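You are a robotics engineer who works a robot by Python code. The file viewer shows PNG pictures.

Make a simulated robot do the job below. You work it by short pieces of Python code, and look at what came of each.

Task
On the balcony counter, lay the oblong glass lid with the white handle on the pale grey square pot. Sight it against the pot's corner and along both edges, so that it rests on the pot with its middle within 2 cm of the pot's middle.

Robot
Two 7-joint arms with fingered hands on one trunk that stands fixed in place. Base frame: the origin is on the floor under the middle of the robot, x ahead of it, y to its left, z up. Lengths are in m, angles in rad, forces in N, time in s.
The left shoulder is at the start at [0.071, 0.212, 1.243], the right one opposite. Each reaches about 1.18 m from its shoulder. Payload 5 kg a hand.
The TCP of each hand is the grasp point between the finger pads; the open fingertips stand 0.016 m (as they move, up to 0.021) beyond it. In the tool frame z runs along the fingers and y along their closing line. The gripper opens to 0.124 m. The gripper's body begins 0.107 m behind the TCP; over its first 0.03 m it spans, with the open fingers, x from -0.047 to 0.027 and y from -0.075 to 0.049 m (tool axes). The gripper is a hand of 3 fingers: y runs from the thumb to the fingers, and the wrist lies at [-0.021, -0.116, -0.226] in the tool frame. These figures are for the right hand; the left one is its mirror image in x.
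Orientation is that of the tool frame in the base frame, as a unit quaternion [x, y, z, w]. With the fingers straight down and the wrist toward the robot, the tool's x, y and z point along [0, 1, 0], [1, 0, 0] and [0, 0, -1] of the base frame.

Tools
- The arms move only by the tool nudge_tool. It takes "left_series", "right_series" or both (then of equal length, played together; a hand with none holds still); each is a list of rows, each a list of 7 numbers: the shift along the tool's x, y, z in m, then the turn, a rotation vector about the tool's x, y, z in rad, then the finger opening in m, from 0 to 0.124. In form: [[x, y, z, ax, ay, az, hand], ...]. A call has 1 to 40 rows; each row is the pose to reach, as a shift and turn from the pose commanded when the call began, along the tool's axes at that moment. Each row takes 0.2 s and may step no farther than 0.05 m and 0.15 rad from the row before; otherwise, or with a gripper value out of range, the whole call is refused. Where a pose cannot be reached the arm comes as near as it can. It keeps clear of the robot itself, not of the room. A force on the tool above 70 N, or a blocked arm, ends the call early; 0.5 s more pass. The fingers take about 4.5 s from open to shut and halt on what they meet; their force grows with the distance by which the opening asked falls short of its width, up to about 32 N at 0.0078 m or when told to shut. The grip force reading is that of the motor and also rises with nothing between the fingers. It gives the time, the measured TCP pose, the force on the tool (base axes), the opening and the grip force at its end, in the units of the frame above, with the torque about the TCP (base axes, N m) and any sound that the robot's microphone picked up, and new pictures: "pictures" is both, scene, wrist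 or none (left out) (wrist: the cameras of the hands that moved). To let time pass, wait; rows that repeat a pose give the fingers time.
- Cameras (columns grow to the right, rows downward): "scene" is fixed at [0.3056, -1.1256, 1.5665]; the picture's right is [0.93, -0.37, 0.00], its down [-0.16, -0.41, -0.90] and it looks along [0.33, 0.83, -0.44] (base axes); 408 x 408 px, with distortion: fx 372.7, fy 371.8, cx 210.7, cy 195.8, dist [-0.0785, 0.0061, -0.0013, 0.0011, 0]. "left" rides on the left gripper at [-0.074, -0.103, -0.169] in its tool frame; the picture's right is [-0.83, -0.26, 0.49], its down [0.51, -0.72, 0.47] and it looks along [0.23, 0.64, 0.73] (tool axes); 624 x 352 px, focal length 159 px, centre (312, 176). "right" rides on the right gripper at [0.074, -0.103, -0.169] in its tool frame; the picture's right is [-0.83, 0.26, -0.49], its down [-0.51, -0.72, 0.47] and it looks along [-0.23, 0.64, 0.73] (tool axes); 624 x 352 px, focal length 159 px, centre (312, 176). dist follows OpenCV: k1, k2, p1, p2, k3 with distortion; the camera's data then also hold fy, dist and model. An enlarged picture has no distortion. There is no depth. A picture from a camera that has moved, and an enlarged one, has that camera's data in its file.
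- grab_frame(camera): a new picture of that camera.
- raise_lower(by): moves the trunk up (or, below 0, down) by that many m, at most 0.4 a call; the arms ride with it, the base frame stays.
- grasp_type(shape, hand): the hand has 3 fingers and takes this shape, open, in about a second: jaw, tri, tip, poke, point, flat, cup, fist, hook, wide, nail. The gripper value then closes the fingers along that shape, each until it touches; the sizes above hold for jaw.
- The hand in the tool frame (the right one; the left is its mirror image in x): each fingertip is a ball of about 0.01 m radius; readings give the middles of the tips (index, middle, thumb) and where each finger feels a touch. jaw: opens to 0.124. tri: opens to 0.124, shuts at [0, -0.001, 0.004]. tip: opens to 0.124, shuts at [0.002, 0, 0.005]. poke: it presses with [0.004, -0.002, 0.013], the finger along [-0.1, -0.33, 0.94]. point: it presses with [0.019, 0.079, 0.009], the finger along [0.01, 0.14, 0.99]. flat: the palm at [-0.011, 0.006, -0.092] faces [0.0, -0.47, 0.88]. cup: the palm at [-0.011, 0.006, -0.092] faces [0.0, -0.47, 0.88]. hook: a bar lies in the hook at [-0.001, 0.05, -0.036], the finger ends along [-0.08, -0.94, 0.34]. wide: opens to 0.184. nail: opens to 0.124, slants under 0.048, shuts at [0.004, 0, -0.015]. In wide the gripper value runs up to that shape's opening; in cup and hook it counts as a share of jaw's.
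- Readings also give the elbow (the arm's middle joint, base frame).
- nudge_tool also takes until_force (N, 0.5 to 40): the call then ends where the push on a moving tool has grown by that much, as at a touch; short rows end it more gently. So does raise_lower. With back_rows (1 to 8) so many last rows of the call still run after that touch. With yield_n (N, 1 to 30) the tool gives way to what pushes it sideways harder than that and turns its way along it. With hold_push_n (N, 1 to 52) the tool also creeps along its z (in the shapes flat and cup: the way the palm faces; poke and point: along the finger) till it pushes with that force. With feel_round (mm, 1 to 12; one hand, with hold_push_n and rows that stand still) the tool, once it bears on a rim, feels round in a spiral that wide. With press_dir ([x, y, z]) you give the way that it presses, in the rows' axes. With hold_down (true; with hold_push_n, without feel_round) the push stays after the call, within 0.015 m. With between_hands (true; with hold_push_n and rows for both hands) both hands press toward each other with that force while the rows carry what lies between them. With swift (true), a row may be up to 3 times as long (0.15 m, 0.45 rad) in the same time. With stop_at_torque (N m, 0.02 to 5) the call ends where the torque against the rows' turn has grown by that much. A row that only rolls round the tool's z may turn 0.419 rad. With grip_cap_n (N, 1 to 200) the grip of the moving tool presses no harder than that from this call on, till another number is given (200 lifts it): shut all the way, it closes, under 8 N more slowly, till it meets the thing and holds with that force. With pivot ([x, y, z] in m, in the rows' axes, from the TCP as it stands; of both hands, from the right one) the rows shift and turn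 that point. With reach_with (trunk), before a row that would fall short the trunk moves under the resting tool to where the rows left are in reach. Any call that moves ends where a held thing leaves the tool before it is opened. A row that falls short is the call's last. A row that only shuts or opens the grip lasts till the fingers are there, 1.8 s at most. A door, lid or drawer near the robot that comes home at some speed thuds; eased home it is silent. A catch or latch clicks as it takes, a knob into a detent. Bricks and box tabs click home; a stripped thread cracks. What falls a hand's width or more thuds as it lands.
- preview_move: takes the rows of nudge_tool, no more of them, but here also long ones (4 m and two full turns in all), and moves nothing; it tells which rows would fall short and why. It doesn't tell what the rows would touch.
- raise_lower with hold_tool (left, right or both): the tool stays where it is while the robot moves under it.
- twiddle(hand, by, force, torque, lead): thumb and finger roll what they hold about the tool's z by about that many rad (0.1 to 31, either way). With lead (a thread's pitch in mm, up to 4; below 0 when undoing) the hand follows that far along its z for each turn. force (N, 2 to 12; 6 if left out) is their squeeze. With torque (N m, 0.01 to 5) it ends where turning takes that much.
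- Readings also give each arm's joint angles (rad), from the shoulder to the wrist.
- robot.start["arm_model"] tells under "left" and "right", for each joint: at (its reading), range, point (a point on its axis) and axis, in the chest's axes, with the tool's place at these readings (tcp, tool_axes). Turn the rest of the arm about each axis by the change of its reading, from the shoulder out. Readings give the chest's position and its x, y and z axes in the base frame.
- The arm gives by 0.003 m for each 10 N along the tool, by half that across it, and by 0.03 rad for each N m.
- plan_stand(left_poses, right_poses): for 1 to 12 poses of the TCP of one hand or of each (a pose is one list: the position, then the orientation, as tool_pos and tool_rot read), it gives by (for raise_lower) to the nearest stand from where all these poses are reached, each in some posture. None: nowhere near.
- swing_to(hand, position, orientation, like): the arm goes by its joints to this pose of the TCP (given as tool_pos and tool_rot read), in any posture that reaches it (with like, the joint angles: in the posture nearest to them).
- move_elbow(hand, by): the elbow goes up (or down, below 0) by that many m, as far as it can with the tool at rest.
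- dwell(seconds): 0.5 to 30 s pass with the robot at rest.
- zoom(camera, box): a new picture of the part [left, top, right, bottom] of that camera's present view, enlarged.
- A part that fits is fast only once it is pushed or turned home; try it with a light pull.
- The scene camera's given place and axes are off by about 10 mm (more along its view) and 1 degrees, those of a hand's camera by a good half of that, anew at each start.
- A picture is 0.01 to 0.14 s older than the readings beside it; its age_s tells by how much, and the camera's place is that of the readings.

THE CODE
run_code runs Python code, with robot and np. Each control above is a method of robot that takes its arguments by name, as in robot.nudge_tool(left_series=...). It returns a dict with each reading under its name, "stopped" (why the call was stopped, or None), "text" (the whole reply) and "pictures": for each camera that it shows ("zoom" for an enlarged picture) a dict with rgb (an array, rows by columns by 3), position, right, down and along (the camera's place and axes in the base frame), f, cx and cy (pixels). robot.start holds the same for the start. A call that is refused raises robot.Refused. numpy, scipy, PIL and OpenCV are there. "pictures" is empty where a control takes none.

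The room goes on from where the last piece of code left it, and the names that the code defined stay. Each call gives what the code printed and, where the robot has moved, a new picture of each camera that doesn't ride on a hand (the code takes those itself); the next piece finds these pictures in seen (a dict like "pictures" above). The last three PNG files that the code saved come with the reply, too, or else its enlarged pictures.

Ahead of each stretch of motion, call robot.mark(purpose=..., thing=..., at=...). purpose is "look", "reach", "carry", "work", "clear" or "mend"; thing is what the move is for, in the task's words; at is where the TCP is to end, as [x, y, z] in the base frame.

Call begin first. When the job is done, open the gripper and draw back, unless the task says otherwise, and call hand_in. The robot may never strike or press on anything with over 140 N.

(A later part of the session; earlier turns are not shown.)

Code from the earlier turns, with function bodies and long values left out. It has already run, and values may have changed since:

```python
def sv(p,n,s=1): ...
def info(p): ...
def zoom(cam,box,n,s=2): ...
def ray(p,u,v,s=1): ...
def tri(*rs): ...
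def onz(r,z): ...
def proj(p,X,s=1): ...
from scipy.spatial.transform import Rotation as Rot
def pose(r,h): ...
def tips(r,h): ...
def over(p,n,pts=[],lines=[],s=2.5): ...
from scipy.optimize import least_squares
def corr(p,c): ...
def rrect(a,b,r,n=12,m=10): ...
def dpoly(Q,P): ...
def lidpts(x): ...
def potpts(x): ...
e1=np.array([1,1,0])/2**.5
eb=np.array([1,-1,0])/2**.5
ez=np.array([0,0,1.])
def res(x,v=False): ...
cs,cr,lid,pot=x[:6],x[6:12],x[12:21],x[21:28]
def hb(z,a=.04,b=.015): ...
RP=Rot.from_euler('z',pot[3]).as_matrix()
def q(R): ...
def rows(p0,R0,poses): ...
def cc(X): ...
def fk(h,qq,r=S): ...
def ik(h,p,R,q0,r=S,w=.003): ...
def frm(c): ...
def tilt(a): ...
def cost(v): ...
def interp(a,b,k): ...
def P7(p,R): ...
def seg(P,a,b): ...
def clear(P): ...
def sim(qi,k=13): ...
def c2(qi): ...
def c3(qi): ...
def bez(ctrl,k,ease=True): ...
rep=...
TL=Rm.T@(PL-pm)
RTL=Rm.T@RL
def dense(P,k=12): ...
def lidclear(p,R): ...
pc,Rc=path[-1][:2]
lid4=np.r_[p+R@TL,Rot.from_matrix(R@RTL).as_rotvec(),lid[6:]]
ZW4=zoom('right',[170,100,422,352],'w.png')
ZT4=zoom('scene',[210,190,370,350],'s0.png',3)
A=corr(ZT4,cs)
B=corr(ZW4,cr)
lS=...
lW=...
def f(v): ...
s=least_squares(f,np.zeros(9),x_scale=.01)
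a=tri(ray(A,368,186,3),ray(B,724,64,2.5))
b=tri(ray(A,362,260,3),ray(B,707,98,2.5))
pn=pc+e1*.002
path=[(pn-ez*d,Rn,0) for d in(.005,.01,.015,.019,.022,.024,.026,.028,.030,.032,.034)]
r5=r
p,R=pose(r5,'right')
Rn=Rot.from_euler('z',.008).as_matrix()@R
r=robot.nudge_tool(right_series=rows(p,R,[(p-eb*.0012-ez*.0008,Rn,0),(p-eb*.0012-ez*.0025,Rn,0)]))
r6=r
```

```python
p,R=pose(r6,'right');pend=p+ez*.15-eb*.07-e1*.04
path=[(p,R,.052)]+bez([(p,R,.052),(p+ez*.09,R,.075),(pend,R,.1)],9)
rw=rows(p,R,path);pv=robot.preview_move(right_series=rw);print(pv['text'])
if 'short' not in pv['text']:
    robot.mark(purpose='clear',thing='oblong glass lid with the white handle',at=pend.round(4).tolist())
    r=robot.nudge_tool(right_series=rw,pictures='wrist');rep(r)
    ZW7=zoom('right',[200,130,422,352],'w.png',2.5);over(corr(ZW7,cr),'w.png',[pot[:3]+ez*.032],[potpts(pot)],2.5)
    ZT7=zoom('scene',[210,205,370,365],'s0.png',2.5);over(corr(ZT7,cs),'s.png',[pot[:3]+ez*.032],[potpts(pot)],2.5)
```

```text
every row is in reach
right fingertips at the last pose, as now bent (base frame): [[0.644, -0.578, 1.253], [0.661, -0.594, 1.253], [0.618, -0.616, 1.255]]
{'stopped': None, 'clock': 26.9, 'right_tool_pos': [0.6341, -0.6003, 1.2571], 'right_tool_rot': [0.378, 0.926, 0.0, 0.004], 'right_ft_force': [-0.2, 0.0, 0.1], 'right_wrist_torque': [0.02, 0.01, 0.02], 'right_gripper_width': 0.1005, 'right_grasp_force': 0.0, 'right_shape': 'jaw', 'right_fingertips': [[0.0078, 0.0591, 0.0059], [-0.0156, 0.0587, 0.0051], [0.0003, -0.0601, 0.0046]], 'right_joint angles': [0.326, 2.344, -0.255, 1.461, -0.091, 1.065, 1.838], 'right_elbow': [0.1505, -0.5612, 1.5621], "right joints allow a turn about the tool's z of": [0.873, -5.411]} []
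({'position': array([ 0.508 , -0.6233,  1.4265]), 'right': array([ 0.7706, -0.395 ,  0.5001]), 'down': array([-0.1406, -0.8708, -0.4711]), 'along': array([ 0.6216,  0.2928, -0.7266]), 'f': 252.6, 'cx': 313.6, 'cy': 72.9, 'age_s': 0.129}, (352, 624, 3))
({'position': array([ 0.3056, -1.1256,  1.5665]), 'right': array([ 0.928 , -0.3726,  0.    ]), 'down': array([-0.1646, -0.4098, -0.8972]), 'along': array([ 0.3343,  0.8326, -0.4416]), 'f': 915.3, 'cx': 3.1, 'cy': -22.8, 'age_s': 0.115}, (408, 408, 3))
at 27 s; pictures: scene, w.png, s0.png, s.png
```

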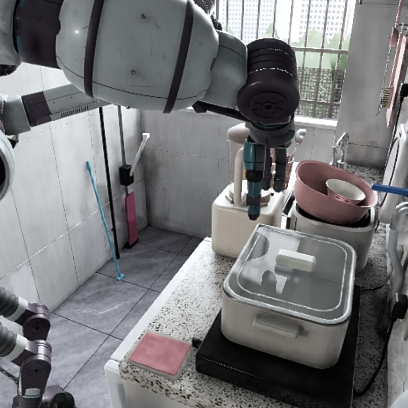

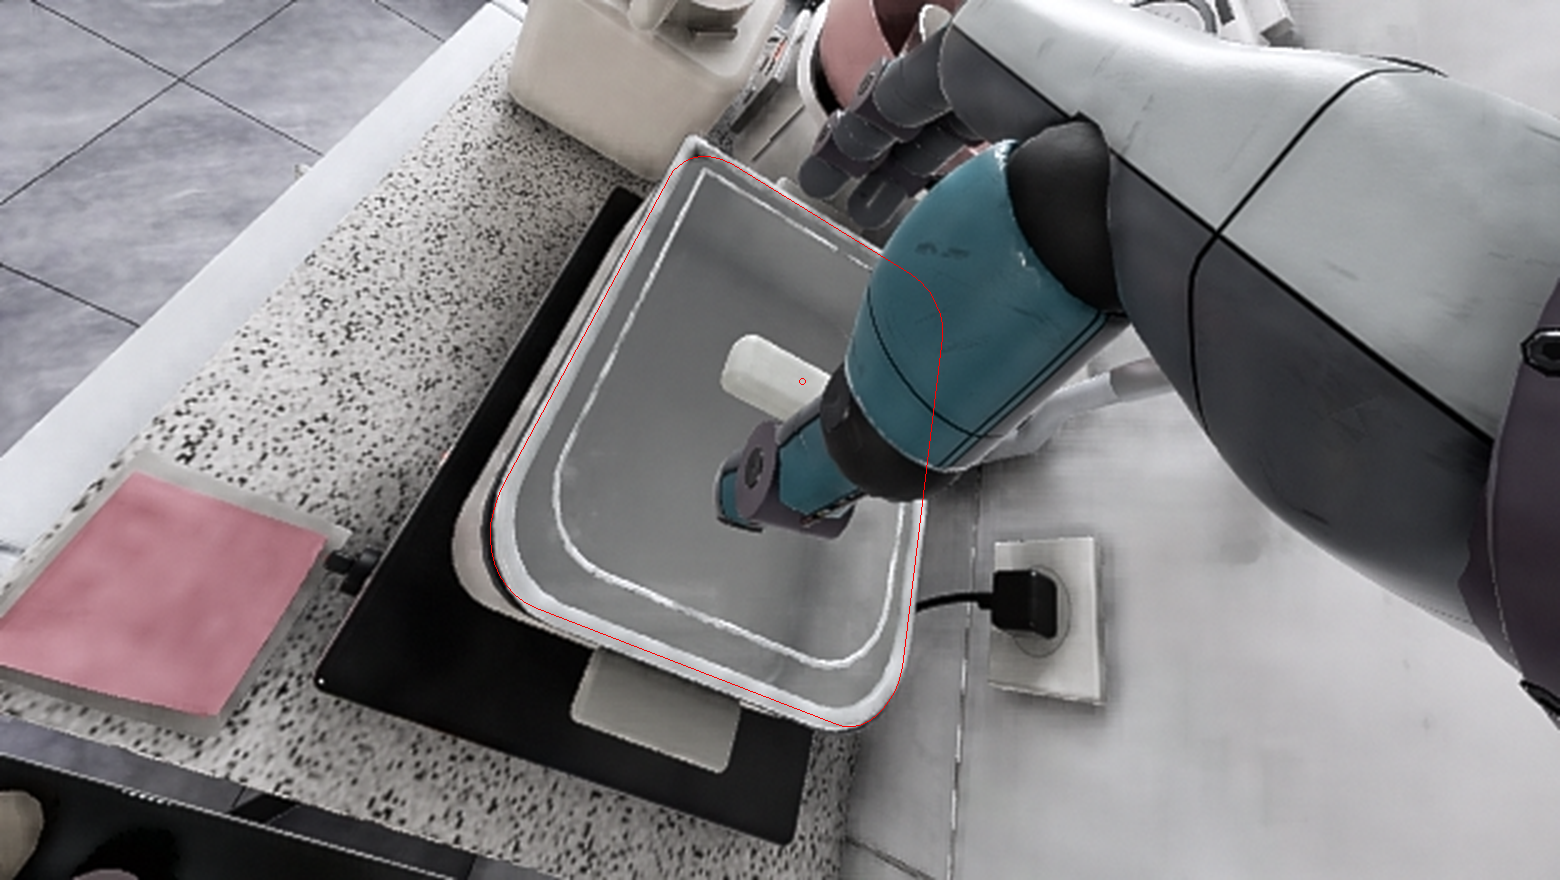

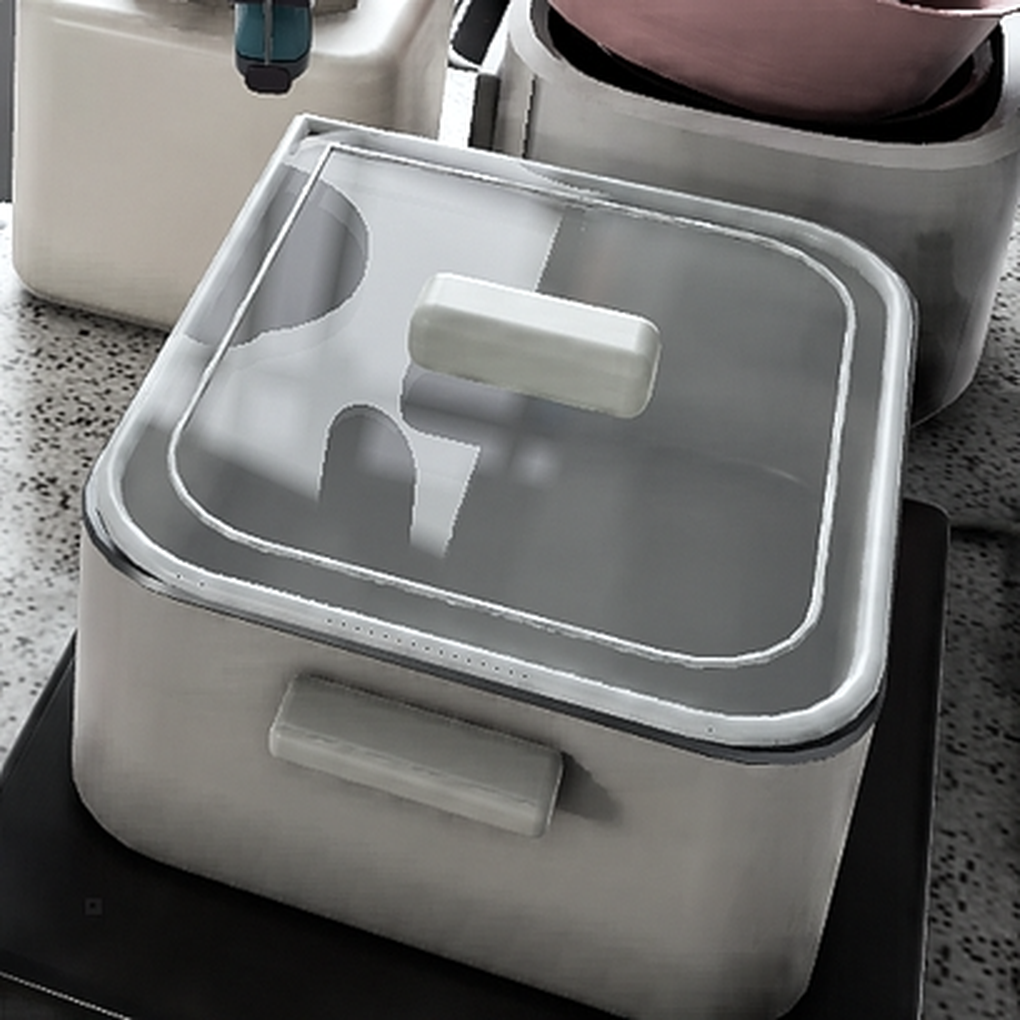

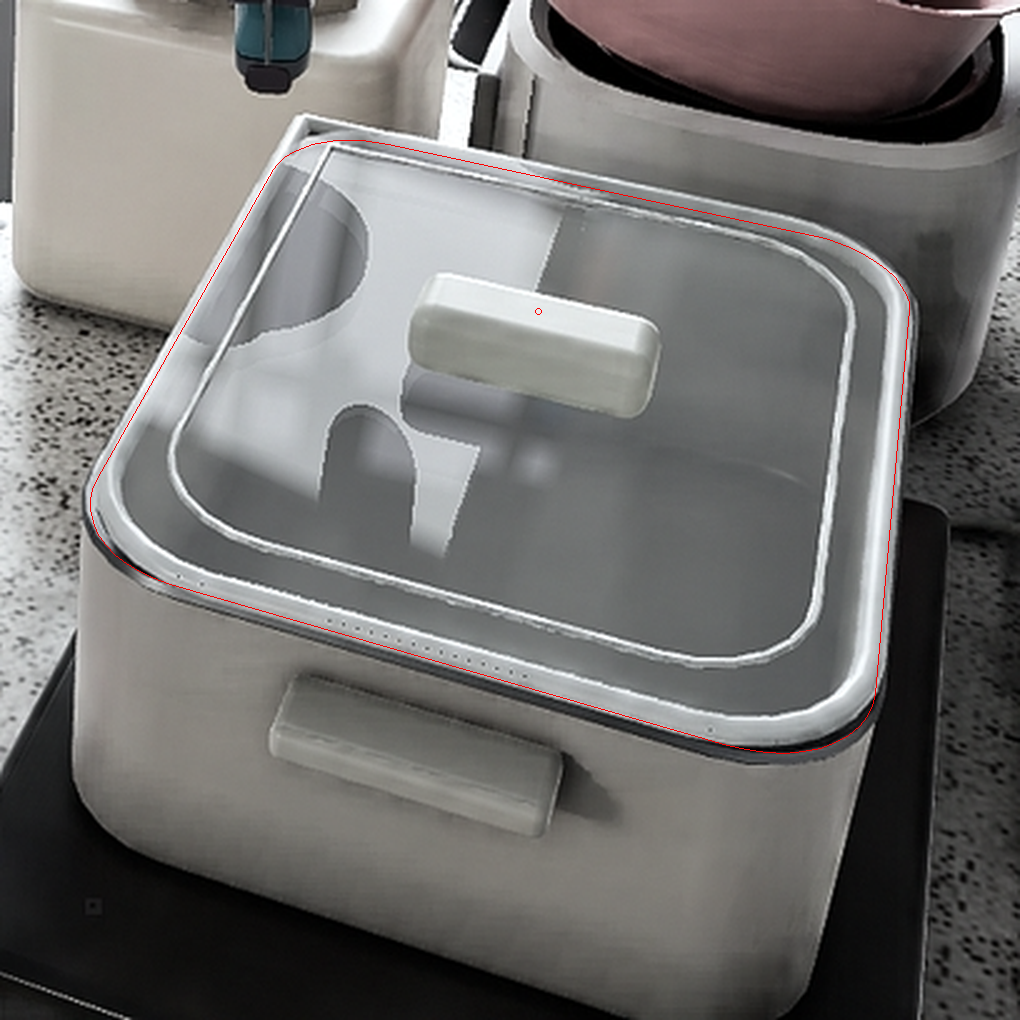

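Request:
hand_in()

```text
Handed in.
```

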